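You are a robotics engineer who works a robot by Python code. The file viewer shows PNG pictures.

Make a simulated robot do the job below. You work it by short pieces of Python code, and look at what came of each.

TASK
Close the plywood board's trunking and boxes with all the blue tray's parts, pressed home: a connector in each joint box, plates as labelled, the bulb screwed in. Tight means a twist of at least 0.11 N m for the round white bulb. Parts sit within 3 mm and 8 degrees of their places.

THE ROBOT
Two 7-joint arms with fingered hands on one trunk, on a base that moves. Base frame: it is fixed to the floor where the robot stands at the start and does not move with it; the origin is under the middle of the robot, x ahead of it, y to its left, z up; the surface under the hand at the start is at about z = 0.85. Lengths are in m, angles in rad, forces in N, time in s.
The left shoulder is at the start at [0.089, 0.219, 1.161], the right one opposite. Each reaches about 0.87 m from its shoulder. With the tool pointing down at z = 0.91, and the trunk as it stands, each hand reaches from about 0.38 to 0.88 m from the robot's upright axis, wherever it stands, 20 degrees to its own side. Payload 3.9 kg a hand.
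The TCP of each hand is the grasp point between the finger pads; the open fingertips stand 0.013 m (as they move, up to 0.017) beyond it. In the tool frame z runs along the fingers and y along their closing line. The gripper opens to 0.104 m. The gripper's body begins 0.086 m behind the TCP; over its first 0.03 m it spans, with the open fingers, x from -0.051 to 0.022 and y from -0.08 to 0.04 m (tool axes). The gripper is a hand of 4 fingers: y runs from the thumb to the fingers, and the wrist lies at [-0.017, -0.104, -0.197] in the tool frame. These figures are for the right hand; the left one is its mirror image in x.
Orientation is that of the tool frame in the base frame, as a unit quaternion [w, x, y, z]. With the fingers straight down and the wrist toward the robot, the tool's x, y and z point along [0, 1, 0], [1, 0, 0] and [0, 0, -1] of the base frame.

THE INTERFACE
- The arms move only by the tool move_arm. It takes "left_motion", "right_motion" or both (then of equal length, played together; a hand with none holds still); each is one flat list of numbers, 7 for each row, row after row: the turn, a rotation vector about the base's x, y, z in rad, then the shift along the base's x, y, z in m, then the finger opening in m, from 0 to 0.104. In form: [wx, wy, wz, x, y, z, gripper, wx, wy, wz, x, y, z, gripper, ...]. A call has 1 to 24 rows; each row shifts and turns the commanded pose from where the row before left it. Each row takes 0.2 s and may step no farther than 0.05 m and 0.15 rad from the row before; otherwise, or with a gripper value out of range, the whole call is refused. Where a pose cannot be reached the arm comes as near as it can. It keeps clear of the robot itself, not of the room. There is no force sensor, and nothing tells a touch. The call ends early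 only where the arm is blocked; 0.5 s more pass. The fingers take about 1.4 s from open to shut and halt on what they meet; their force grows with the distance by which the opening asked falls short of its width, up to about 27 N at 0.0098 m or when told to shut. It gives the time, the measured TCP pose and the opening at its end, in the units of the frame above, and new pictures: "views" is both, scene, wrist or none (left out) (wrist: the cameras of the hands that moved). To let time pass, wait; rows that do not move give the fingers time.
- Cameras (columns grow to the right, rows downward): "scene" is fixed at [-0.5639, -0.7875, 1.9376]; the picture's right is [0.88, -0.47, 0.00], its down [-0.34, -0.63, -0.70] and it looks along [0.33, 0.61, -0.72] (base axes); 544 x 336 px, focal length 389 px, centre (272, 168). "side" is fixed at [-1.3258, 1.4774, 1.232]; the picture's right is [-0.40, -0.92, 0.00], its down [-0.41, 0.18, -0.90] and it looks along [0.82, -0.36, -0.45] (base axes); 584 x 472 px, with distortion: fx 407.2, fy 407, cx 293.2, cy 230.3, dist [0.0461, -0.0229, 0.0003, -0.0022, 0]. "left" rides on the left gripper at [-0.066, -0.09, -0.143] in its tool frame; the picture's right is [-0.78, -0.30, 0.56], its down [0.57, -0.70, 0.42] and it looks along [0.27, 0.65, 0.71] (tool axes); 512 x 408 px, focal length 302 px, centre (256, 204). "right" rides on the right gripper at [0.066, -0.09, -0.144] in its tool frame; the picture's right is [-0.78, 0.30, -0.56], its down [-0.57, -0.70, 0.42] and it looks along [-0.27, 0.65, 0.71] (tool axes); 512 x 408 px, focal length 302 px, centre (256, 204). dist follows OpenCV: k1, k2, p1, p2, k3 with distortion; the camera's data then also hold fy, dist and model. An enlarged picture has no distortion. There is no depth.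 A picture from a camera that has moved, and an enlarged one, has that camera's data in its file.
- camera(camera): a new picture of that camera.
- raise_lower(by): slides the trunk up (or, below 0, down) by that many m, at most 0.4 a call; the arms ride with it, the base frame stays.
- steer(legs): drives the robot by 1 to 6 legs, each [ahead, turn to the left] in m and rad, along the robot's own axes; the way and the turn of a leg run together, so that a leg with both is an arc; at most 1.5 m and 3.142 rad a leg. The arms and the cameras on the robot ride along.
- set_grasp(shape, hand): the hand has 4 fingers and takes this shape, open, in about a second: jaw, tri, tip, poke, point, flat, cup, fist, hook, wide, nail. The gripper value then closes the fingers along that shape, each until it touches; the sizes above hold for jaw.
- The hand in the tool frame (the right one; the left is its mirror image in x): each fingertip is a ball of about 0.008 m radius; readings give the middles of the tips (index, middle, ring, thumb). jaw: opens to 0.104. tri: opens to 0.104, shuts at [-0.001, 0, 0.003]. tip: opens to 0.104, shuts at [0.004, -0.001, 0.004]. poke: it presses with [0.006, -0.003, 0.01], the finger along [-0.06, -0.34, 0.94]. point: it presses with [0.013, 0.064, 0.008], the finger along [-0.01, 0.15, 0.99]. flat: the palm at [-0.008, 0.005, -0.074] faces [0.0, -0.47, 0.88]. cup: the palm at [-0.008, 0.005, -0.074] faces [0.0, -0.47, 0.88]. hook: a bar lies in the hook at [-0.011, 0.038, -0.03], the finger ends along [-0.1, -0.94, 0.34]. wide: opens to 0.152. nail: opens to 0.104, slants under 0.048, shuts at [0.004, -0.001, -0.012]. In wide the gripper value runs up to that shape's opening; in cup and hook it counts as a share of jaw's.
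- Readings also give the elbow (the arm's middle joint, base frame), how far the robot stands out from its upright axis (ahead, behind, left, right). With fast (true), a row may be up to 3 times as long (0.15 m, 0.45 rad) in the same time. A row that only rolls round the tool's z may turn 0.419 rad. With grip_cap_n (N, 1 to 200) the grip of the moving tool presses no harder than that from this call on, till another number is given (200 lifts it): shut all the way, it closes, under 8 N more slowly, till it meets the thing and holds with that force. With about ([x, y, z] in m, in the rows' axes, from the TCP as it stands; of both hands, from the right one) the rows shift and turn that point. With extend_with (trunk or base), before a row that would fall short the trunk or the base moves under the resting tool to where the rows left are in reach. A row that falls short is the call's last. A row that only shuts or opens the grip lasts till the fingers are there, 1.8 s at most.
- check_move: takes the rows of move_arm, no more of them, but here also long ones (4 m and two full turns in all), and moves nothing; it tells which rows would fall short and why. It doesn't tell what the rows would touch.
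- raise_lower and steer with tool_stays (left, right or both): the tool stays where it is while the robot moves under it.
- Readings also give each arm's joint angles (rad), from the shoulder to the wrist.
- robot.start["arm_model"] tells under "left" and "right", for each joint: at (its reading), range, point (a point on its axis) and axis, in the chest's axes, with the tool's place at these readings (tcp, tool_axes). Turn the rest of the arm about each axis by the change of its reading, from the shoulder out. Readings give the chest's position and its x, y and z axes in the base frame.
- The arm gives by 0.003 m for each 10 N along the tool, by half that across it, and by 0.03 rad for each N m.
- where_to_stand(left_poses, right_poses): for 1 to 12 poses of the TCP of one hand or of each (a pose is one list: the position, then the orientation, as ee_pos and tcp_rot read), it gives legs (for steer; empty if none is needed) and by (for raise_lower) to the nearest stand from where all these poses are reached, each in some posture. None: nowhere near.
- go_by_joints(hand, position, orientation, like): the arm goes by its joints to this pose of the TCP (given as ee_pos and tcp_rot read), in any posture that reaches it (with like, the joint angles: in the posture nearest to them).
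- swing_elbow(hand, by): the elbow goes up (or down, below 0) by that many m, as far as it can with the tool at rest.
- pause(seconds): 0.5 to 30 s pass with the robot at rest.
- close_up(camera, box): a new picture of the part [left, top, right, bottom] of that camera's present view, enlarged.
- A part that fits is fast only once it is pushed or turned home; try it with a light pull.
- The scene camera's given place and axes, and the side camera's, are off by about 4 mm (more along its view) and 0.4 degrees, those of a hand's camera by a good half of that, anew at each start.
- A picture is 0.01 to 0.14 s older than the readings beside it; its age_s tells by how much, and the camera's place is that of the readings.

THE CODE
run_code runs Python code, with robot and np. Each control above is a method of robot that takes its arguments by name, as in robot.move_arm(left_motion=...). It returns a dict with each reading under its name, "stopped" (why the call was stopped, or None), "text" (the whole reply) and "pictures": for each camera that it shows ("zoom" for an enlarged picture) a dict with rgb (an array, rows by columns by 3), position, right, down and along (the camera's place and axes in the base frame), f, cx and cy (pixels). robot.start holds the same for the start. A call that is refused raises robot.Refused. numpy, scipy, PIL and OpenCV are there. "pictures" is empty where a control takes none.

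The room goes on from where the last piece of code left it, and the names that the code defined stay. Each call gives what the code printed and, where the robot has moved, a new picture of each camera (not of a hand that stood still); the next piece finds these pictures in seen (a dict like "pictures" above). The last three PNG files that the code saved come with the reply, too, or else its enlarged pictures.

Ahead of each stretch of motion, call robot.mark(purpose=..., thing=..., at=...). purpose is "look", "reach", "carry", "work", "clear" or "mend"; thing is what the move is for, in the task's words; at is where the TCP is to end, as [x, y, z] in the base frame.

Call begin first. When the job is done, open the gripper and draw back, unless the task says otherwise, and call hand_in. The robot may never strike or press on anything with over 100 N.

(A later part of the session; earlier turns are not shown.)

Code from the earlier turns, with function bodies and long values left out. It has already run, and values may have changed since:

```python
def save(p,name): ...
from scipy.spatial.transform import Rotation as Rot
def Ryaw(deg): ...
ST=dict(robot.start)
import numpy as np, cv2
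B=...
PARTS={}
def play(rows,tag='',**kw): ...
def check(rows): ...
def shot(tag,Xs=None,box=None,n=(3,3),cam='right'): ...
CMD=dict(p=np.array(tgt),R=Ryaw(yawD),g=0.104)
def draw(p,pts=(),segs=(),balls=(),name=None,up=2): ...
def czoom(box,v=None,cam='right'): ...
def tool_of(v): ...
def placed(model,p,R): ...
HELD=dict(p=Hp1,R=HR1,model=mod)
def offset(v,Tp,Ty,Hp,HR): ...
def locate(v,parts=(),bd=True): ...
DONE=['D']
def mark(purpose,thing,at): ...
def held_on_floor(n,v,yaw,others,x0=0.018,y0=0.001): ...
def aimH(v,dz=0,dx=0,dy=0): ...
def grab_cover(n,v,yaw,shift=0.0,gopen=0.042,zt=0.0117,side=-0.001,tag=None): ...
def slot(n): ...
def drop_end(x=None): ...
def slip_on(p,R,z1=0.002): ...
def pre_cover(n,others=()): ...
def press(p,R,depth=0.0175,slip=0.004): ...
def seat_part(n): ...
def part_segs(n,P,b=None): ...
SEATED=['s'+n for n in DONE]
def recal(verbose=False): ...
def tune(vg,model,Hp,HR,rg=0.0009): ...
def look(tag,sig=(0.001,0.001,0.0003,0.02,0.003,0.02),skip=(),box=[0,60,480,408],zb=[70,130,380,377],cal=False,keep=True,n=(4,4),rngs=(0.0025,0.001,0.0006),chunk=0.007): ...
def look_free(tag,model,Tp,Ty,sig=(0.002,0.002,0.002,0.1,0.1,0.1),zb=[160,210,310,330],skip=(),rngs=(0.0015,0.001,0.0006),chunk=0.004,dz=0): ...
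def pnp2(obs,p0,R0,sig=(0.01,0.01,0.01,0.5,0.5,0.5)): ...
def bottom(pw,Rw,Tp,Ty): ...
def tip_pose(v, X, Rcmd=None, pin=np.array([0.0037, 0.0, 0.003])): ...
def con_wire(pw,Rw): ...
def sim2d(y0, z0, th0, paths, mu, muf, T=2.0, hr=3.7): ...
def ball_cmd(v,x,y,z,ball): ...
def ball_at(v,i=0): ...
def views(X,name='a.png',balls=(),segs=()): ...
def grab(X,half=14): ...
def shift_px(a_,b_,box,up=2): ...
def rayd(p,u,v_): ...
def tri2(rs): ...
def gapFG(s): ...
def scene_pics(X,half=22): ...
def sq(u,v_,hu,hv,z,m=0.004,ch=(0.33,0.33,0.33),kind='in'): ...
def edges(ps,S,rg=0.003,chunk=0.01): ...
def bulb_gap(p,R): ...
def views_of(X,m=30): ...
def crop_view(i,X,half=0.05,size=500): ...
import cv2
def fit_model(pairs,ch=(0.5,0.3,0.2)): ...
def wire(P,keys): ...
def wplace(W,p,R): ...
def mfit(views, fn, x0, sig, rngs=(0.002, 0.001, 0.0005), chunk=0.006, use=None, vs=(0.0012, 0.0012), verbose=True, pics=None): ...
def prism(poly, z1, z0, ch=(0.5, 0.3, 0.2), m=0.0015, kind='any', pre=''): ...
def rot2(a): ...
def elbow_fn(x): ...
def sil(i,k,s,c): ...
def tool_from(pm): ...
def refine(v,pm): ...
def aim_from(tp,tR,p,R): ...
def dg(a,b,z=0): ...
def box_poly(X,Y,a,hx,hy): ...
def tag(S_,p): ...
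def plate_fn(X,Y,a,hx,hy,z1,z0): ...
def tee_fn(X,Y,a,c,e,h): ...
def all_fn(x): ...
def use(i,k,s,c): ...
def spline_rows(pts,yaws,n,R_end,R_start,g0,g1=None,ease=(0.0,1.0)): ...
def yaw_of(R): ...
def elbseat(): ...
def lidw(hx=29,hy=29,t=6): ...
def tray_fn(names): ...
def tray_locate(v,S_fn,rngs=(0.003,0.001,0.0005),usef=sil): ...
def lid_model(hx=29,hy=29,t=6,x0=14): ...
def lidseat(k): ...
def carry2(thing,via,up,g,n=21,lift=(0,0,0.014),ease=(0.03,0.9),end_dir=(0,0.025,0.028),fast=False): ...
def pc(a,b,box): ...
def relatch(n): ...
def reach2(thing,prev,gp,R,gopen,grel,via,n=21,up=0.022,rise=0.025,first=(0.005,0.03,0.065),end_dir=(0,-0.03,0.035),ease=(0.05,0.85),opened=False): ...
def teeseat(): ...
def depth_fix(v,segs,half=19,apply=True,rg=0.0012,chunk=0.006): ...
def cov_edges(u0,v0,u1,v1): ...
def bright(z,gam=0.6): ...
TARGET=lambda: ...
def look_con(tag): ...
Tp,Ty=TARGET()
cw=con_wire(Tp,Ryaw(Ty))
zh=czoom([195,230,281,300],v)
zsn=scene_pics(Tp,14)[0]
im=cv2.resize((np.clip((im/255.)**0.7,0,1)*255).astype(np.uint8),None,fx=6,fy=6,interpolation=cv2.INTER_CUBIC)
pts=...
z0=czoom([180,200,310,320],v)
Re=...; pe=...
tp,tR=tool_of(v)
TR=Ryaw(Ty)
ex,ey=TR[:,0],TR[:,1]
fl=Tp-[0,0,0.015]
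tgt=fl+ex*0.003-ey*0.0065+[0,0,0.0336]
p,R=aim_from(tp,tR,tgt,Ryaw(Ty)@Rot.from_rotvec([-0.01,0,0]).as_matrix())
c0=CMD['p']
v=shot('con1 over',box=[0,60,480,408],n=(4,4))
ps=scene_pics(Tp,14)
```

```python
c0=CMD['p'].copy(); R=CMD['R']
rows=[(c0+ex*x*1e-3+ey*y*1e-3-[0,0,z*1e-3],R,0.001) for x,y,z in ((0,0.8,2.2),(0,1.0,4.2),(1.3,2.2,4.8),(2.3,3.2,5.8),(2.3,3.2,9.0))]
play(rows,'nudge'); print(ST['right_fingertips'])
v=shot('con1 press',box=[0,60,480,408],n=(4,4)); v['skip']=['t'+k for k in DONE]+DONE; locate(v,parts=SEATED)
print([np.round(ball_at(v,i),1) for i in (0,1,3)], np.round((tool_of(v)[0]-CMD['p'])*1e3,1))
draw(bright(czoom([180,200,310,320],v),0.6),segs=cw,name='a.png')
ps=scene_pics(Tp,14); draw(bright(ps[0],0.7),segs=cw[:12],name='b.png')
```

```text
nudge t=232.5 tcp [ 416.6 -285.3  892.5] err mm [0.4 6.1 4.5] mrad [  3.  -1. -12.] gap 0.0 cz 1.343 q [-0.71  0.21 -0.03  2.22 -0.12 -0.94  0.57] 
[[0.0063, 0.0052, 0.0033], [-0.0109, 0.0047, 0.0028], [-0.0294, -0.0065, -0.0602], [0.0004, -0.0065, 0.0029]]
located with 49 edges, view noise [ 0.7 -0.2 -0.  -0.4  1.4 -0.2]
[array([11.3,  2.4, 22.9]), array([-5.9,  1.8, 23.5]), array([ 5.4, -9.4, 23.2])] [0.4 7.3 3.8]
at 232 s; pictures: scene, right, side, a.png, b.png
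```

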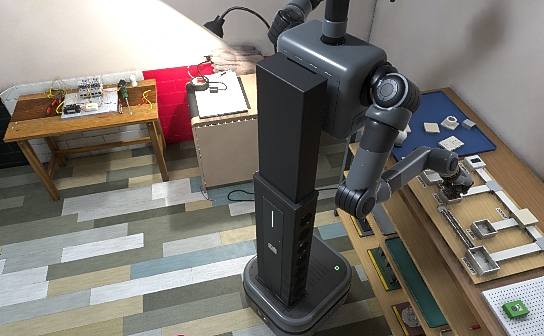

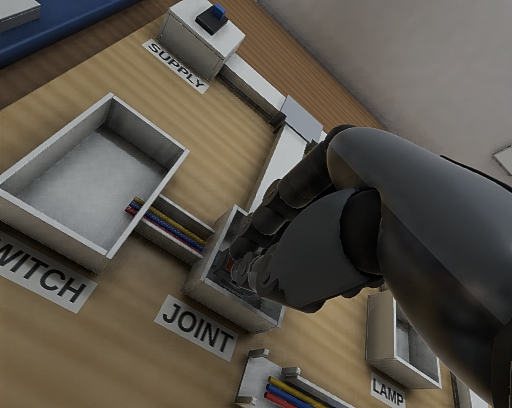

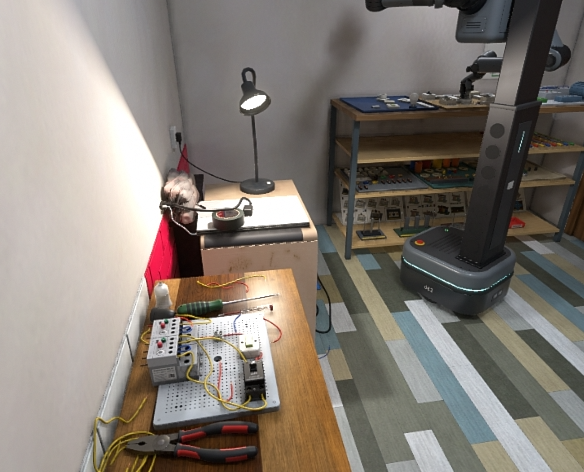

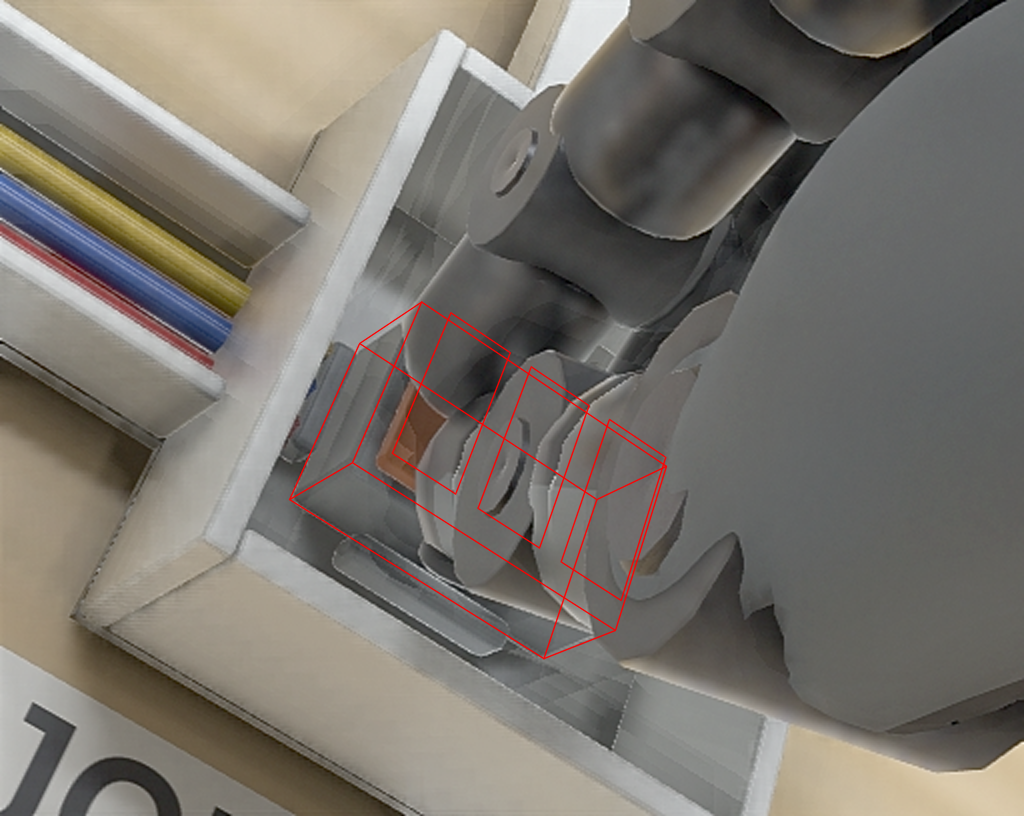

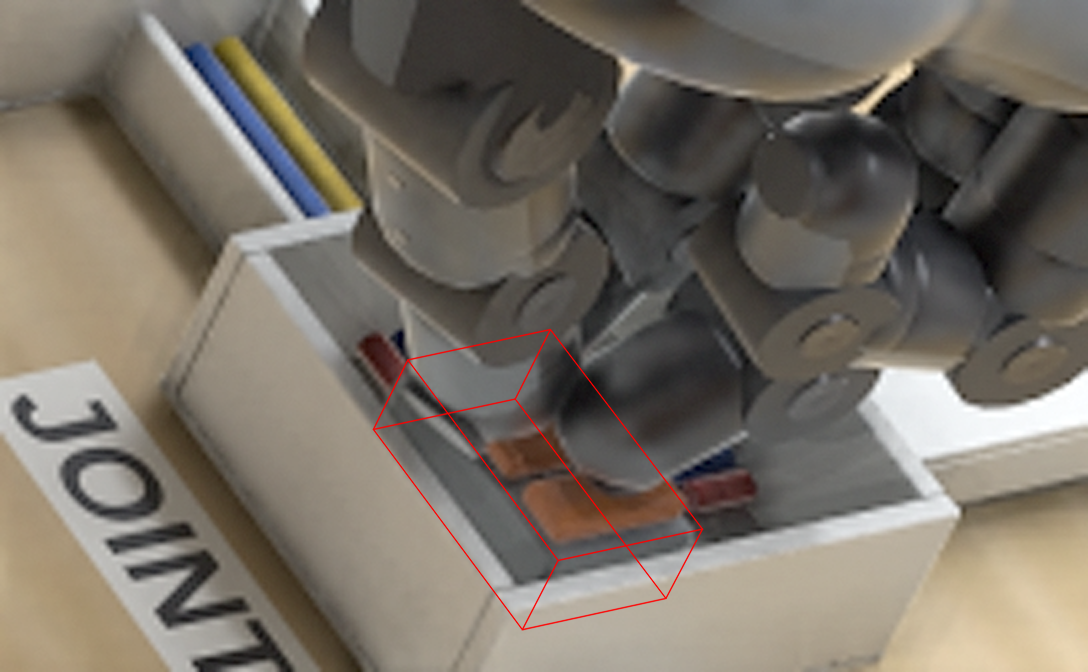

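```python
c0=CMD['p']-ex*0.0007-ey*0.0005
play([(c0-[0,0,z],R,0.001) for z in (0.004,0.008,0.011)],'press')
ps=scene_pics(Tp,14); draw(bright(ps[0],0.7),segs=cw[:12],name='b.png')
WOFF=np.array([-0.0008,0.0065,0.0015])
P=PARTS['E']; yaw=np.degrees(P['yaw'])-90; R0=Ryaw(yaw); print(yaw)
gp=np.array([P['x'],P['y'],B['zf']+0.0125])+R0[:,0]*0.0013; gopen=0.040
a=CMD['p'].copy(); Ra=CMD['R'].copy(); pre=gp+[0,0,0.022]-WOFF; a1=a+[0,0,0.038]
rows=[(a+[0,0,0.014],Ra,0.001),(a1,Ra,0.001)]+spline_rows([a1,a+[0.012,0.02,0.078],[0.50,-0.13,0.972],[0.555,0.03,0.968],pre+[0,-0.03,0.04],pre+[0,-0.003,0.014]],(yaw_of(Ra),yaw),14,R0,Ra,0.001,gopen)+[(pre,R0,gopen)]
t=check(rows+[(gp,R0,gopen)]); assert 'short' not in t,t
mark('reach','40 mm cover',gp); play(rows,'pre',grip_cap_n=200); print(ST['right_fingertips'])
v=pre_cover('E')
ps=scene_pics(Tp,14); draw(bright(ps[0],0.7),segs=cw,name='c.png')
```

```text
press t=233.3 tcp [ 418.9 -285.   891.9] err mm [ 3.4  7.  14.9] mrad [  0. -16. -12.] gap 0.0 cz 1.343 q [-0.71  0.21 -0.03  2.21 -0.13 -0.92  0.57] 
-8.557654647303792
step 0.0387 turn 0.005
pre t=237.2 tcp [558.3 184.  889.6] err mm [0.1 6.6 2.4] mrad [  1.  -2. -15.] gap 39.2 cz 1.342 q [ 0.66  0.1  -1.07  1.21 -0.03 -1.42  1.6 ] 
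[[0.009, 0.0281, 0.0045], [-0.0108, 0.0285, 0.0039], [-0.0307, -0.0071, -0.0539], [-0.0003, -0.0291, 0.0035]]
Counter({'E_0': 3, 'E_1': 3, 'E_3': 3, 'E_b2': 3, 'E_2': 2}) [-0.4 -0.6  0.1  0.4 -0.2  0.1] tool-cmd [-0.5  7.9  3. ]
at 237 s; pictures: scene, right, side, b.png, a.png, c.png
```

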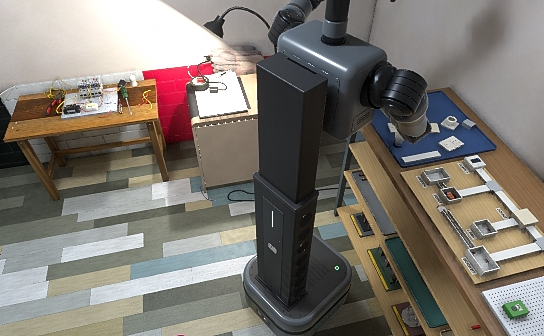

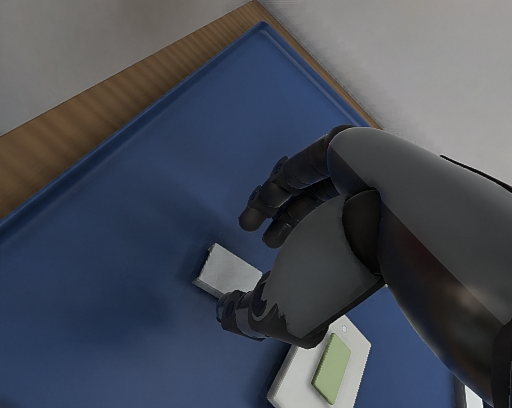

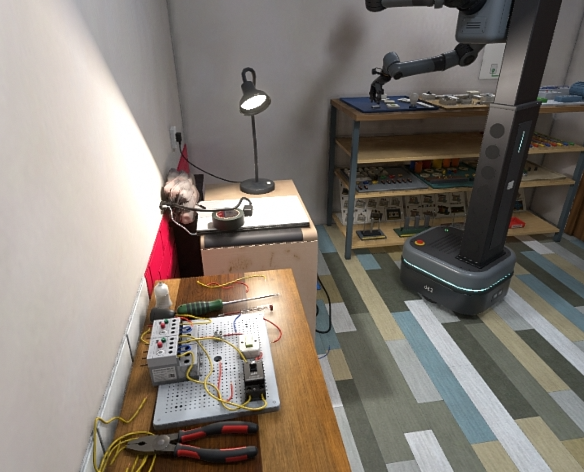

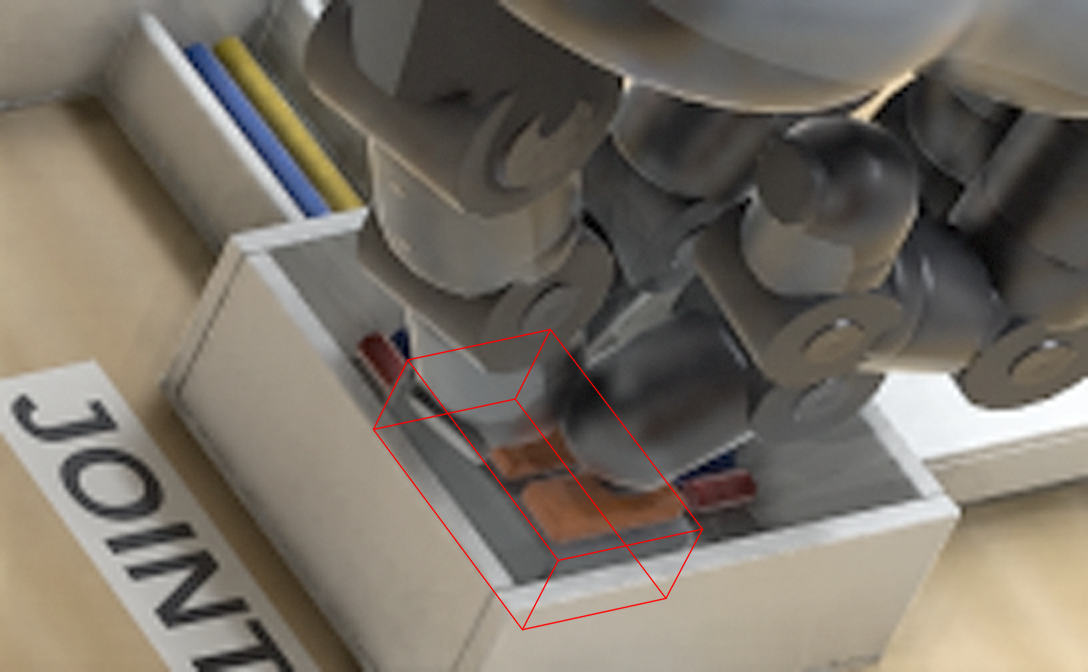

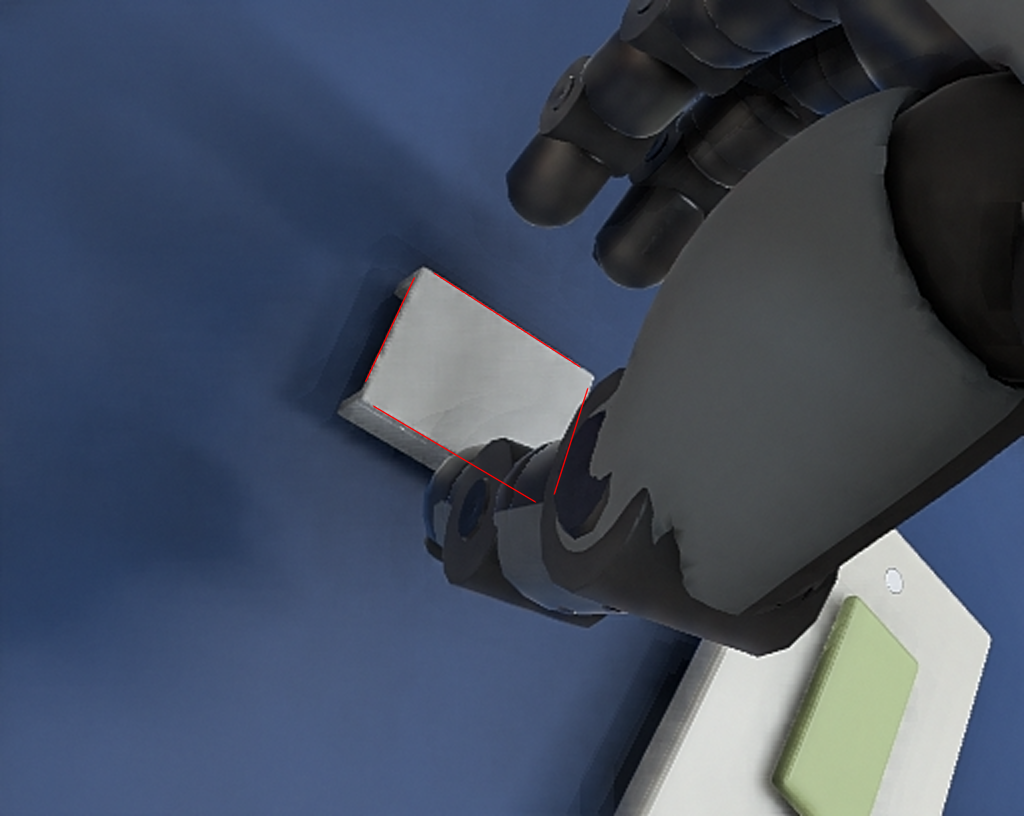

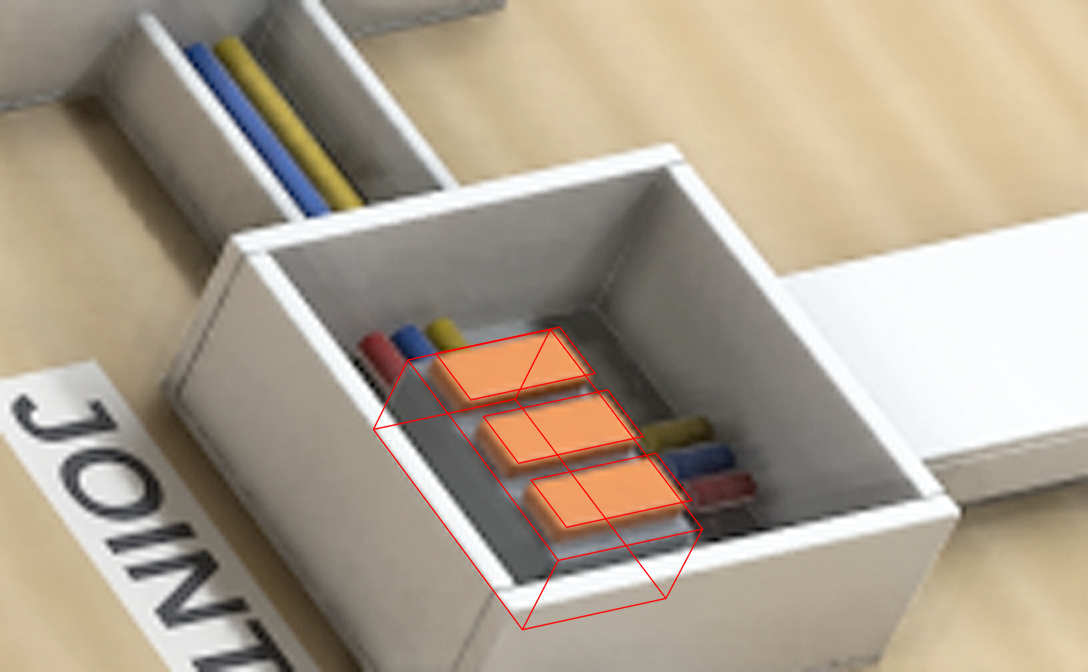

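```python
import inspect
print(PARTS['E'], yaw, CMD, WOFF)
print(slot('E'))
```

```text
{'x': np.float64(0.5572228006960525), 'y': np.float64(0.18265325045711542), 'yaw': np.float64(1.4214370769508513), 'L': np.float64(0.04002452815346457), 'W': 0.0277, 'z': 0.865} -8.557654647303792 {'p': array([0.55821625, 0.17743878, 0.88723659]), 'R': array([[ 0.14880455,  0.98886663,  0.        ],
       [ 0.98886663, -0.14880455,  0.        ],
       [ 0.        ,  0.        , -1.        ]]), 'g': 0.04} [-0.0008  0.0065  0.0015]
(array([ 0.42949183, -0.24230205,  0.88013685]), np.float64(-13.326330347435821), np.float64(0.04133837676399717))
at 237 s; pictures: none, as the robot has not moved
```

```python
v=grab_cover('E',v,yaw,shift=0.0013,gopen=0.040,zt=0.0122)
held_on_floor('E',v,yaw,[],x0=0.008)
print(HELD['p'], ST.get('right_gripper'))
```

```text
grip t=238.6 tcp [557.7 182.5 866.6] err mm [0.8 6.3 3.1] mrad [  0.  -3. -13.] gap 29.9 cz 1.342 q [ 0.65  0.09 -1.09  1.14 -0.04 -1.35  1.61] 
[[0.0091, 0.0222, 0.004], [-0.0105, 0.0211, 0.0026], [-0.0296, -0.0067, -0.0556], [0.0009, -0.0164, 0.0011]]
before [-0.6 -0.4  2.8]
held: pos [-0.59  1.    2.77] rot deg [ 0.13 -0.    4.26] n [0 0 3] med 0.02 sd [ 0.2  3.   0.3  3.   2.  10.1]
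[-0.0005921   0.00099716  0.00276942] None
at 239 s; pictures: scene, right, side, a.png
```

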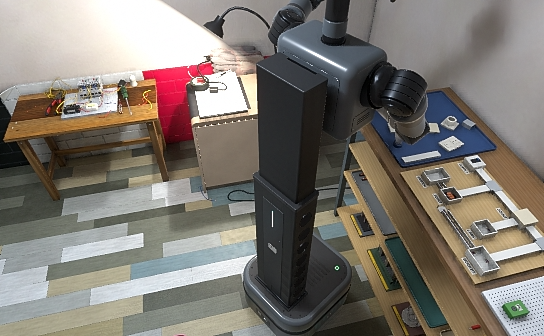

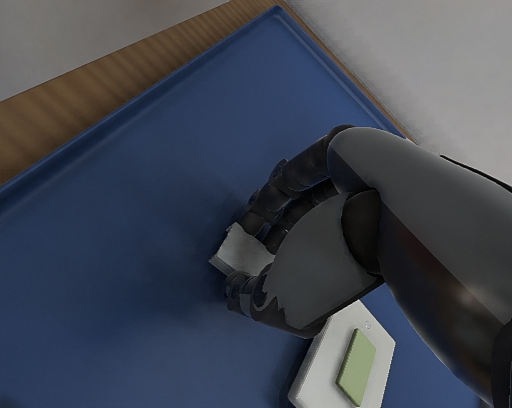

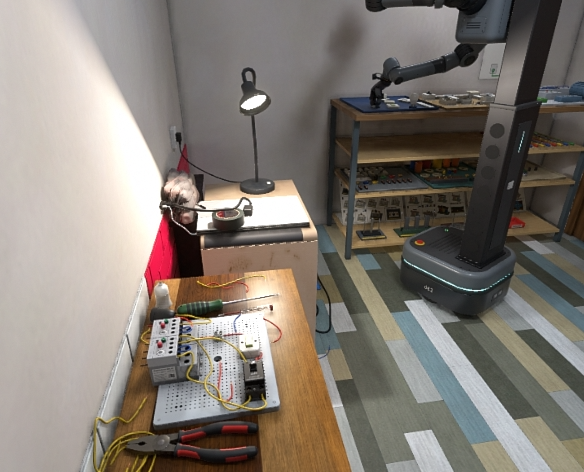

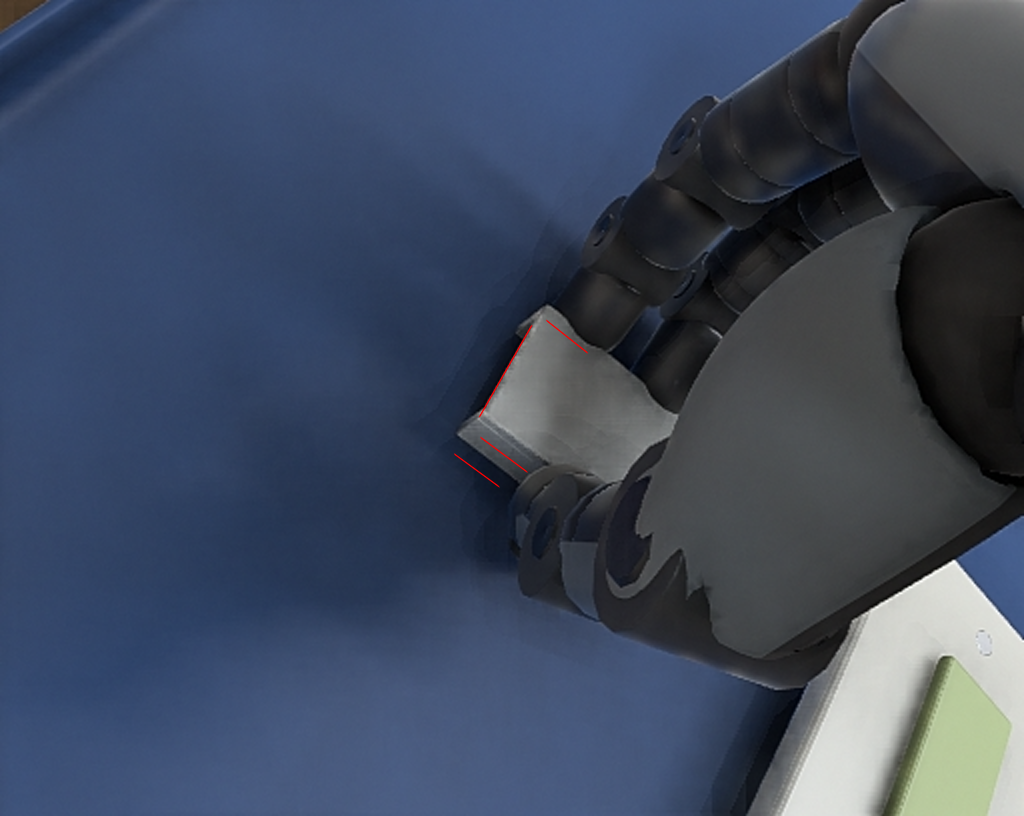

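```python
held_on_floor('E',v,yaw,[],x0=0.008,y0=0.0042)
zp=czoom([185,200,305,320],v); tp,tR=tool_of(v)
draw(zp,segs=placed(HELD['model'],tp+tR@HELD['p'],tR@HELD['R']),name='b.png')
print(HELD['p'])
print([ (k,type(x)) for k,x in v.items()])
```

```text
before [-0.6 -0.4  2.8]
held: pos [-0.84  4.15  2.77] rot deg [ 0.13 -0.    4.33] n [0 0 3 1] med 0.01 sd [ 0.1  0.2  0.3  3.   2.  10.1]
[-0.00084235  0.00415274  0.00276891]
[('cam', <class 'str'>), ('tag', <class 'str'>), ('pics', <class 'list'>), ('tcp', <class 'numpy.ndarray'>), ('R', <class 'numpy.ndarray'>)]
at 239 s; pictures: a.png, b.png
```

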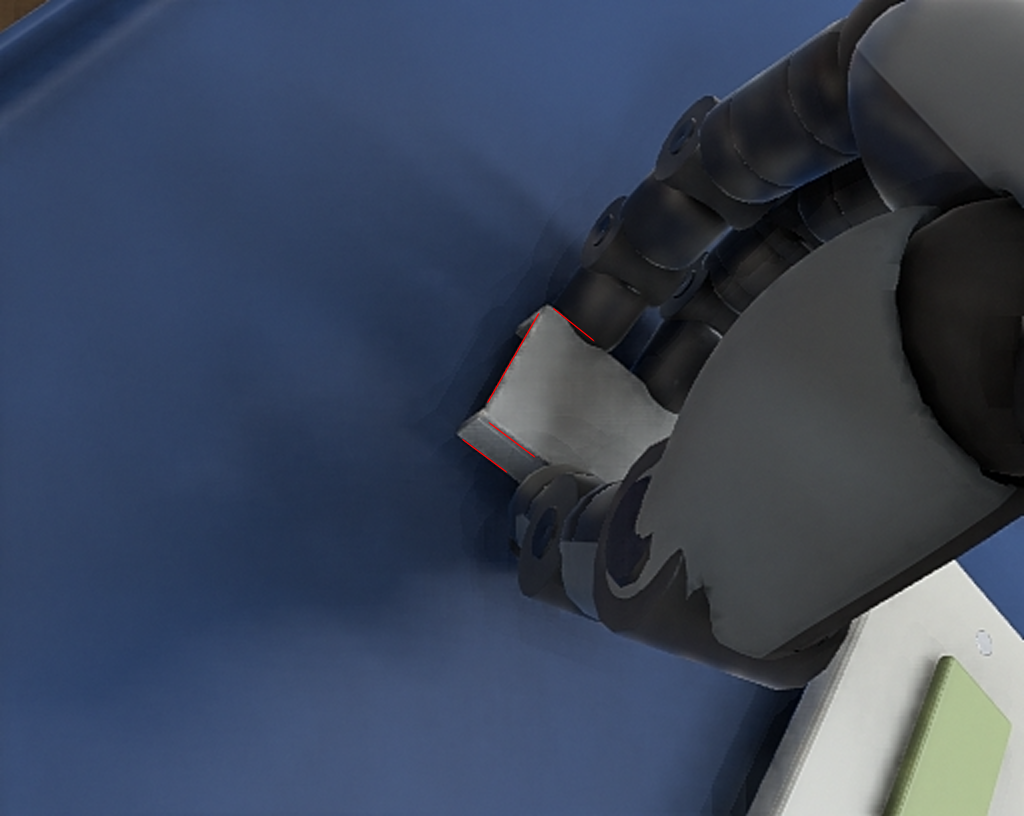

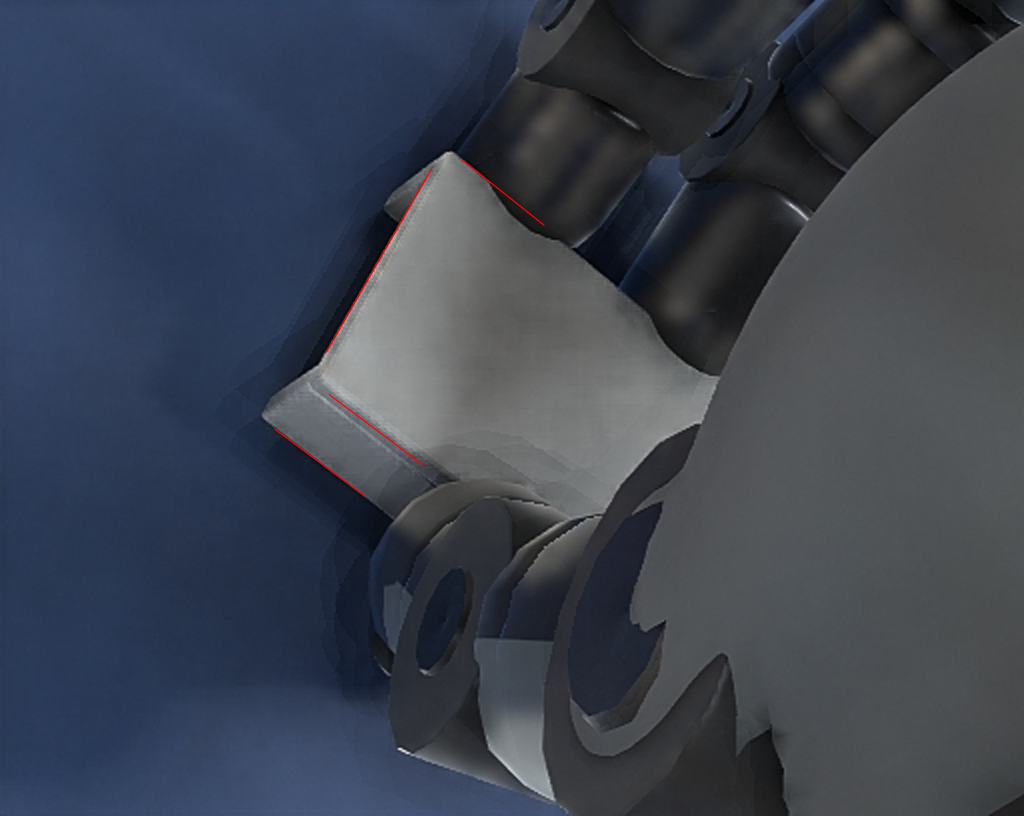

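```python
TARGET=lambda: slot('E')
HELD['R']=Rot.from_rotvec([0.026,0,0]).as_matrix()@HELD['R']; HELD['p']=HELD['p']+[0,-0.0009,0]
WOFF=np.array([0.0,0.0060,0.0015])
carry2('40 mm cover',[(0.548,0.135,0.935),(0.515,0.02,0.968),(0.465,-0.125,0.958)],0.028,CMD['g'],n=19)
v=look('E hover',zb=[150,170,350,330],chunk=0.004)
```

```text
step 0.0256 turn 0.001
hover t=243.5 tcp [ 426.2 -239.5  910.7] err mm [-0.1  7.4  1.4] mrad [ 4.  1. -7.] gap 25.4 cz 1.343 q [-0.59  1.18 -0.45  2.28 -0.2  -0.96  1.59] 
[[0.0092, 0.0208, 0.0043], [-0.0121, 0.0207, 0.0026], [-0.0306, -0.0053, -0.0641], [-0.0002, -0.0182, 0.0022]]
located with 34 edges, view noise [ 0.3 -0.4 -0.2  0.7  0.8 -0.8]
held: pos [-1.04  2.52  2.69] rot deg [ 2.65 -0.07  4.31] n [1 3 5 3] med 0.03 sd [0.1 0.2 0.3 8.7 3.  7. ]
part - seat (x along, y across, up) mm [ 2.78 -2.32 27.75] turn deg [ 1.11  0.17 -0.49]  tool-cmd [-0.9  9.3  1.2] [ 4.1  0.5 -8.8]
at 243 s; pictures: scene, right, side, a.png
```

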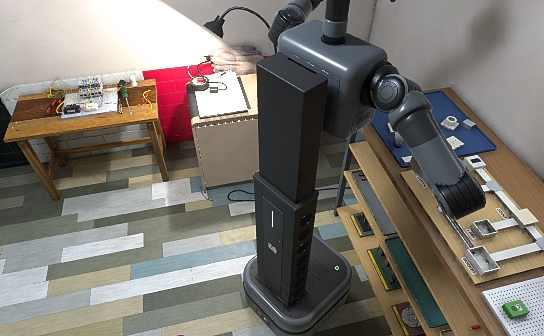

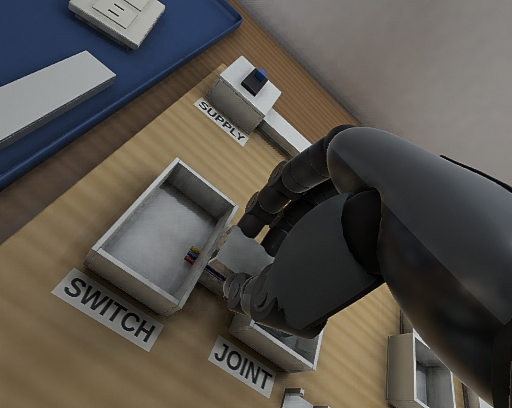

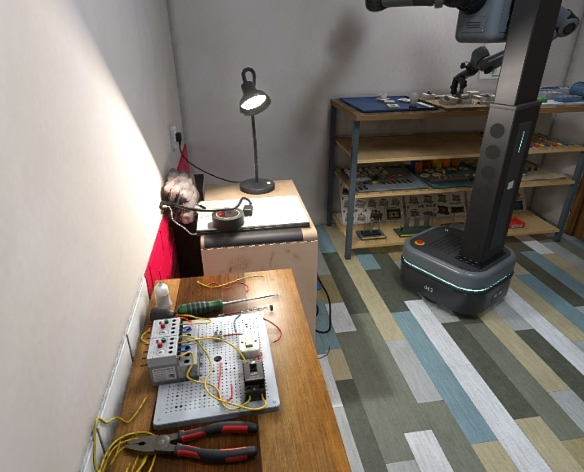

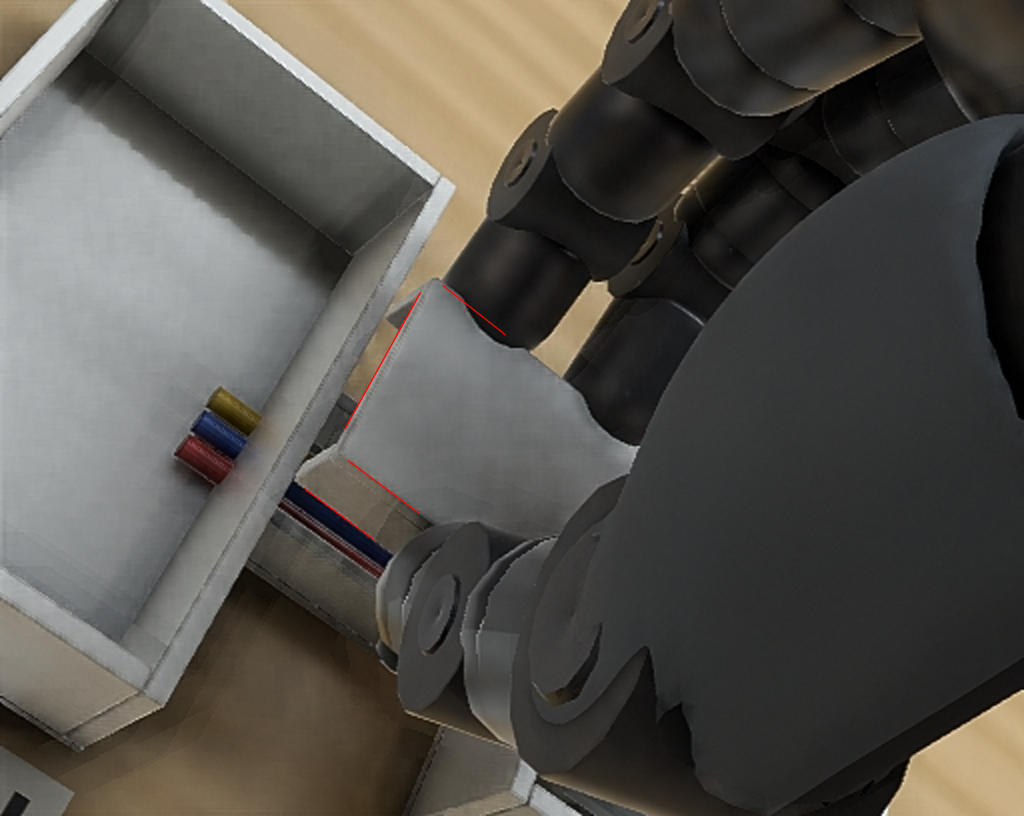

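```python
p,R=aimH(v,dx=0.0005); g=CMD['g']
play([(p+[0,0,0.0245],R,g),(p+[0,0,0.0215],R,g)],'low')
v=look('E low',zb=[150,170,350,330],chunk=0.004,sig=(0.001,0.001,0.0002,0.02,0.003,0.02))
```

```text
low t=244.3 tcp [ 427.4 -242.5  905.1] err mm [-0.6  7.2  2.1] mrad [ 1.  3. -7.] gap 25.4 cz 1.343 q [-0.59  1.17 -0.46  2.25 -0.23 -0.94  1.59] 
located with 33 edges, view noise [-0.9 -0.7  1.5 -1.4 -1.1  0.2]
held: pos [-1.04  2.45  2.69] rot deg [ 2.97 -0.07  4.47] n [0 3 5 3] med 0.02 sd [0.1 0.1 0.2 8.5 3.  6.8]
part - seat (x along, y across, up) mm [-0.7   0.07 21.48] turn deg [ 0.42 -0.12 -0.14]  tool-cmd [-1.   8.1  1.2] [ 2.7  2.8 -8.5]
at 244 s; pictures: scene, right, side, a.png
```

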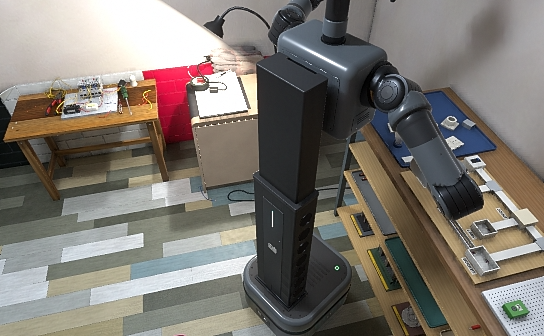

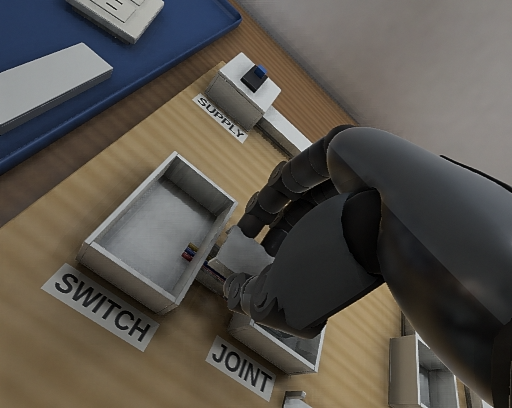

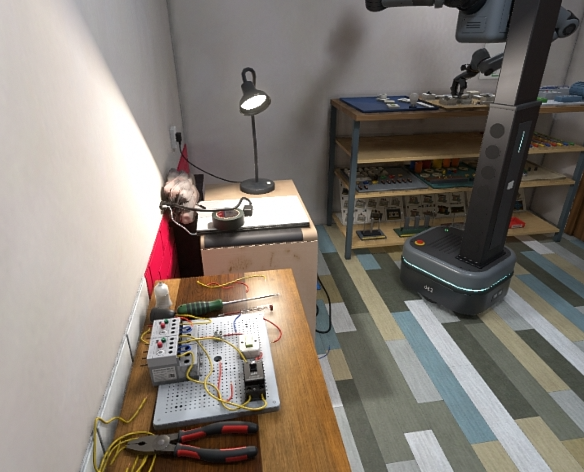

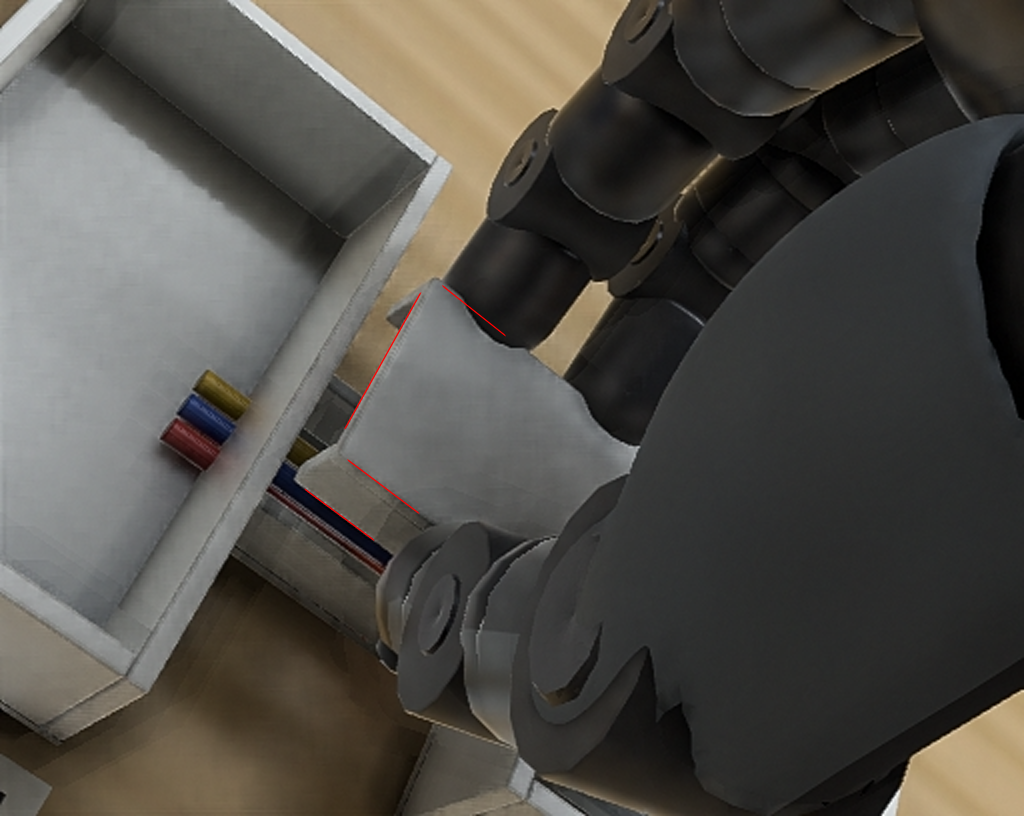

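```python
p,R=aimH(v,dx=0.0002); g=CMD['g']
play([(p+[0,0,0.0212],R,g),(p+[0,0,0.0195],R,g),(p+[0,0,0.016],R,g),(p+[0,0,0.0118],R,g)],'low2')
v=look('E low2',zb=[150,170,350,330],chunk=0.004,sig=(0.001,0.001,0.0002,0.02,0.01,0.02))
print(ST['right_fingertips'])
```

```text
low2 t=245.6 tcp [ 427.6 -242.4  894.7] err mm [-0.5  6.4  1.4] mrad [  4.  -2. -11.] gap 26.0 cz 1.343 q [-0.58  1.14 -0.48  2.22 -0.28 -0.92  1.6 ] 
located with 34 edges, view noise [-1.  -0.3 -0.6 -0.2  1.1 -0.5]
held: pos [-1.22  2.56  2.69] rot deg [ 3.09 -0.03  4.12] n [0 3 5 3] med 0.01 sd [0.1 0.2 0.2 8.4 9.5 6.8]
part - seat (x along, y across, up) mm [ 0.2   0.04 11.7 ] turn deg [-0.04  0.29  0.21]  tool-cmd [-1.   8.3  1.1] [  6.7  -1.1 -11.1]
[[0.0092, 0.0208, 0.0043], [-0.0121, 0.0207, 0.0026], [-0.0306, -0.0053, -0.0641], [-0.0002, -0.0182, 0.0022]]
at 246 s; pictures: scene, right, side, a.png
```

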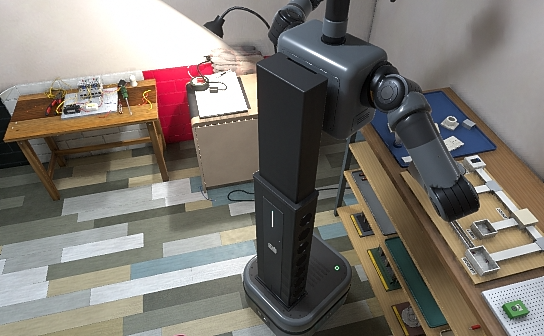

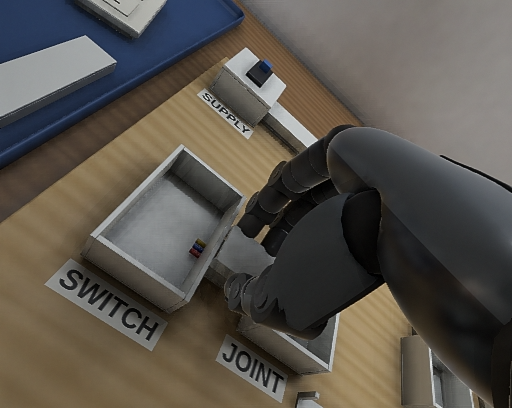

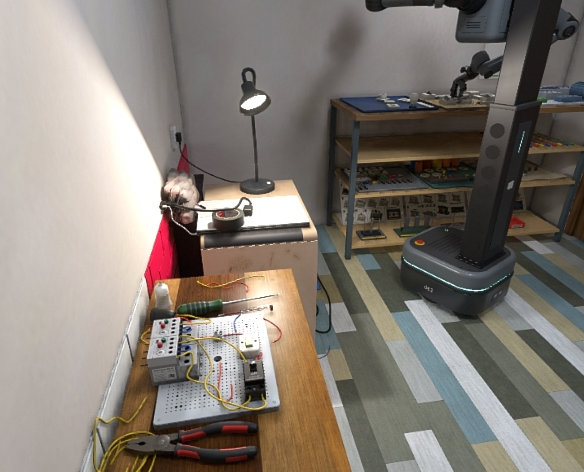

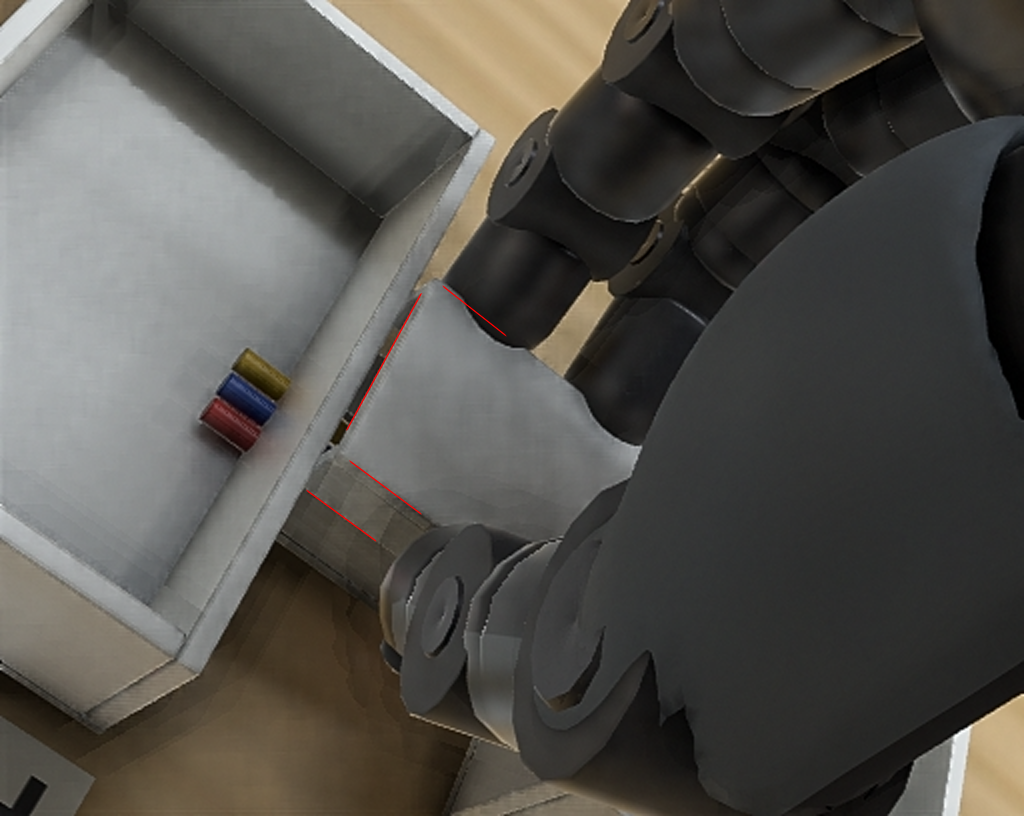

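```python
p,R=aimH(v,dx=0.0); slip_on(p,R); drop_end()
v=look('E in',zb=[150,170,350,330],chunk=0.004,sig=(0.0003,0.001,0.0005,0.02,0.01,0.02))
print(ST['right_fingertips'])
```

```text
in t=246.8 tcp [ 428.3 -243.4  886. ] err mm [0.2 5.6 2.4] mrad [ 4.  2. -8.] gap 26.0 cz 1.342 q [-0.56  1.13 -0.51  2.19 -0.29 -0.92  1.61] 
located with 34 edges, view noise [ 0.7  1.1 -0.5 -1.9  0.2  0.6]
held: pos [-1.22  2.47  2.68] rot deg [ 3.43 -0.02  4.14] n [0 3 3] med 0.02 sd [ 0.3  0.3  0.5  8.7  9.8 13.4]
part - seat (x along, y across, up) mm [-0.61  0.76  1.74] turn deg [ 0.39 -0.23  0.19]  tool-cmd [-0.3  7.5  0.8] [ 3.   0.6 -7.3]
[[0.0092, 0.0208, 0.0043], [-0.0121, 0.0207, 0.0026], [-0.0306, -0.0053, -0.0641], [-0.0002, -0.0182, 0.0022]]
at 247 s; pictures: scene, right, side, a.png
```

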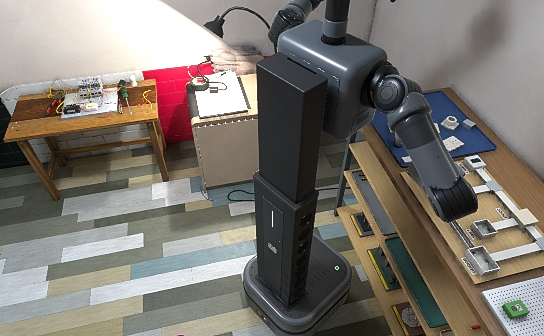

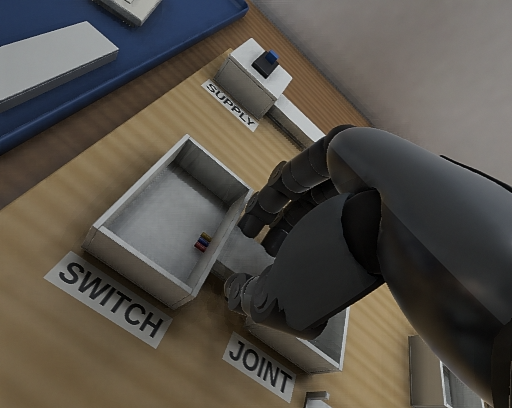

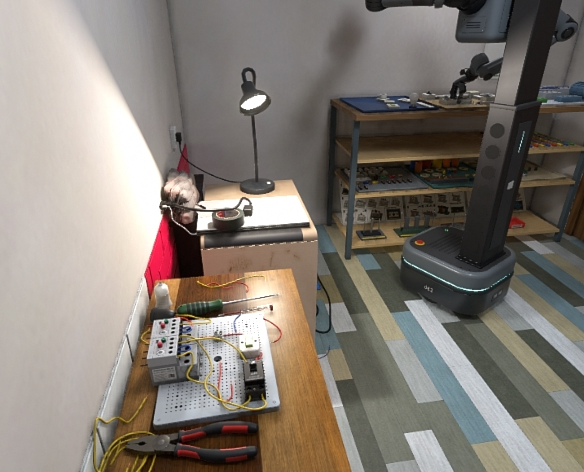

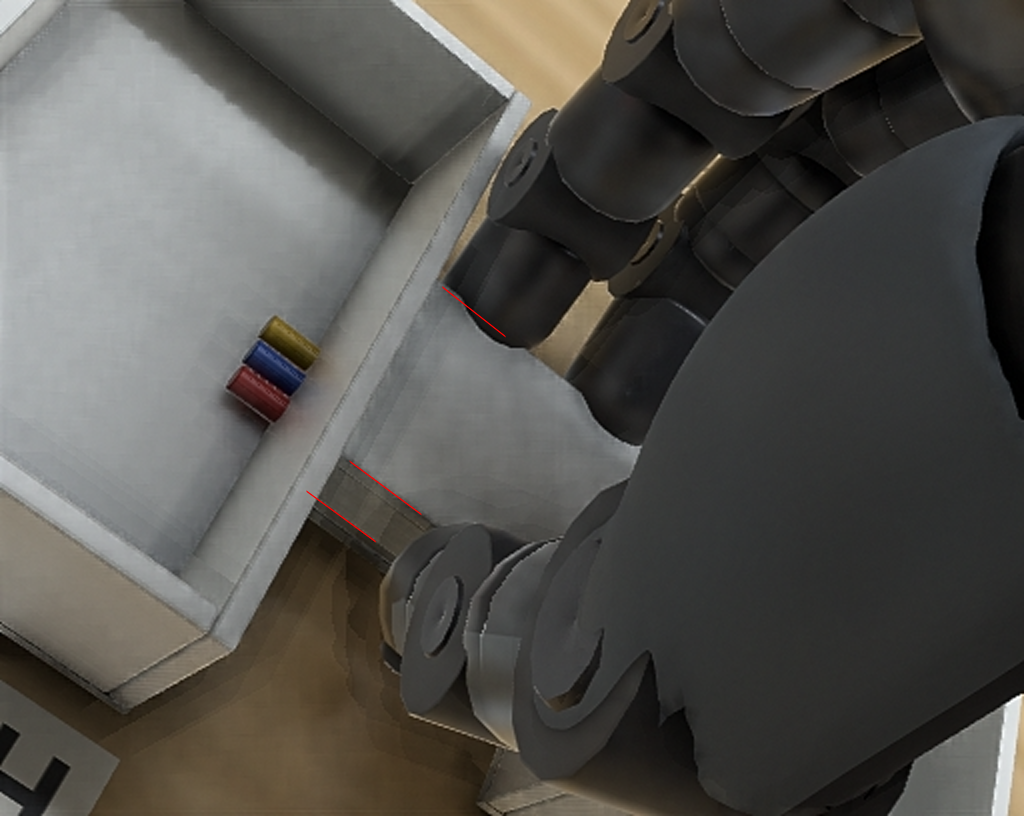

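```python
p,R=aimH(v,dx=-0.0002,dy=0.0003); mark('work','40 mm cover',p); press(p,R)
v=look('E press',zb=[150,170,350,330],chunk=0.004,sig=(0.0003,0.001,0.002,0.02,0.01,0.02))
print(ST['right_fingertips'])
```

```text
press t=248.1 tcp [ 428.7 -241.9  877.9] err mm [ 1.   6.6 13.5] mrad [  0. -10.  -9.] gap 27.1 cz 1.343 q [-0.55  1.09 -0.52  2.15 -0.33 -0.9   1.62] 
located with 33 edges, view noise [-0.8 -0.1  0.3  0.8 -0.4 -0.1]
held: pos [-1.22  2.04 -2.2 ] rot deg [4.96 0.04 4.35] n [2 2 2] med 0.06 sd [ 0.3  0.4  0.7  7.9  9.8 17.1]
part - seat (x along, y across, up) mm [ 0.76  0.   -0.37] turn deg [ 0.73  0.1  -0.22]  tool-cmd [ 0.3  8.4 13.1] [  1.3 -13.4  -7.4]
[[0.0093, 0.0203, 0.0026], [-0.0107, 0.0197, 0.0018], [-0.0306, -0.0053, -0.0641], [-0.0003, -0.018, 0.0006]]
at 248 s; pictures: scene, right, side, a.png
```

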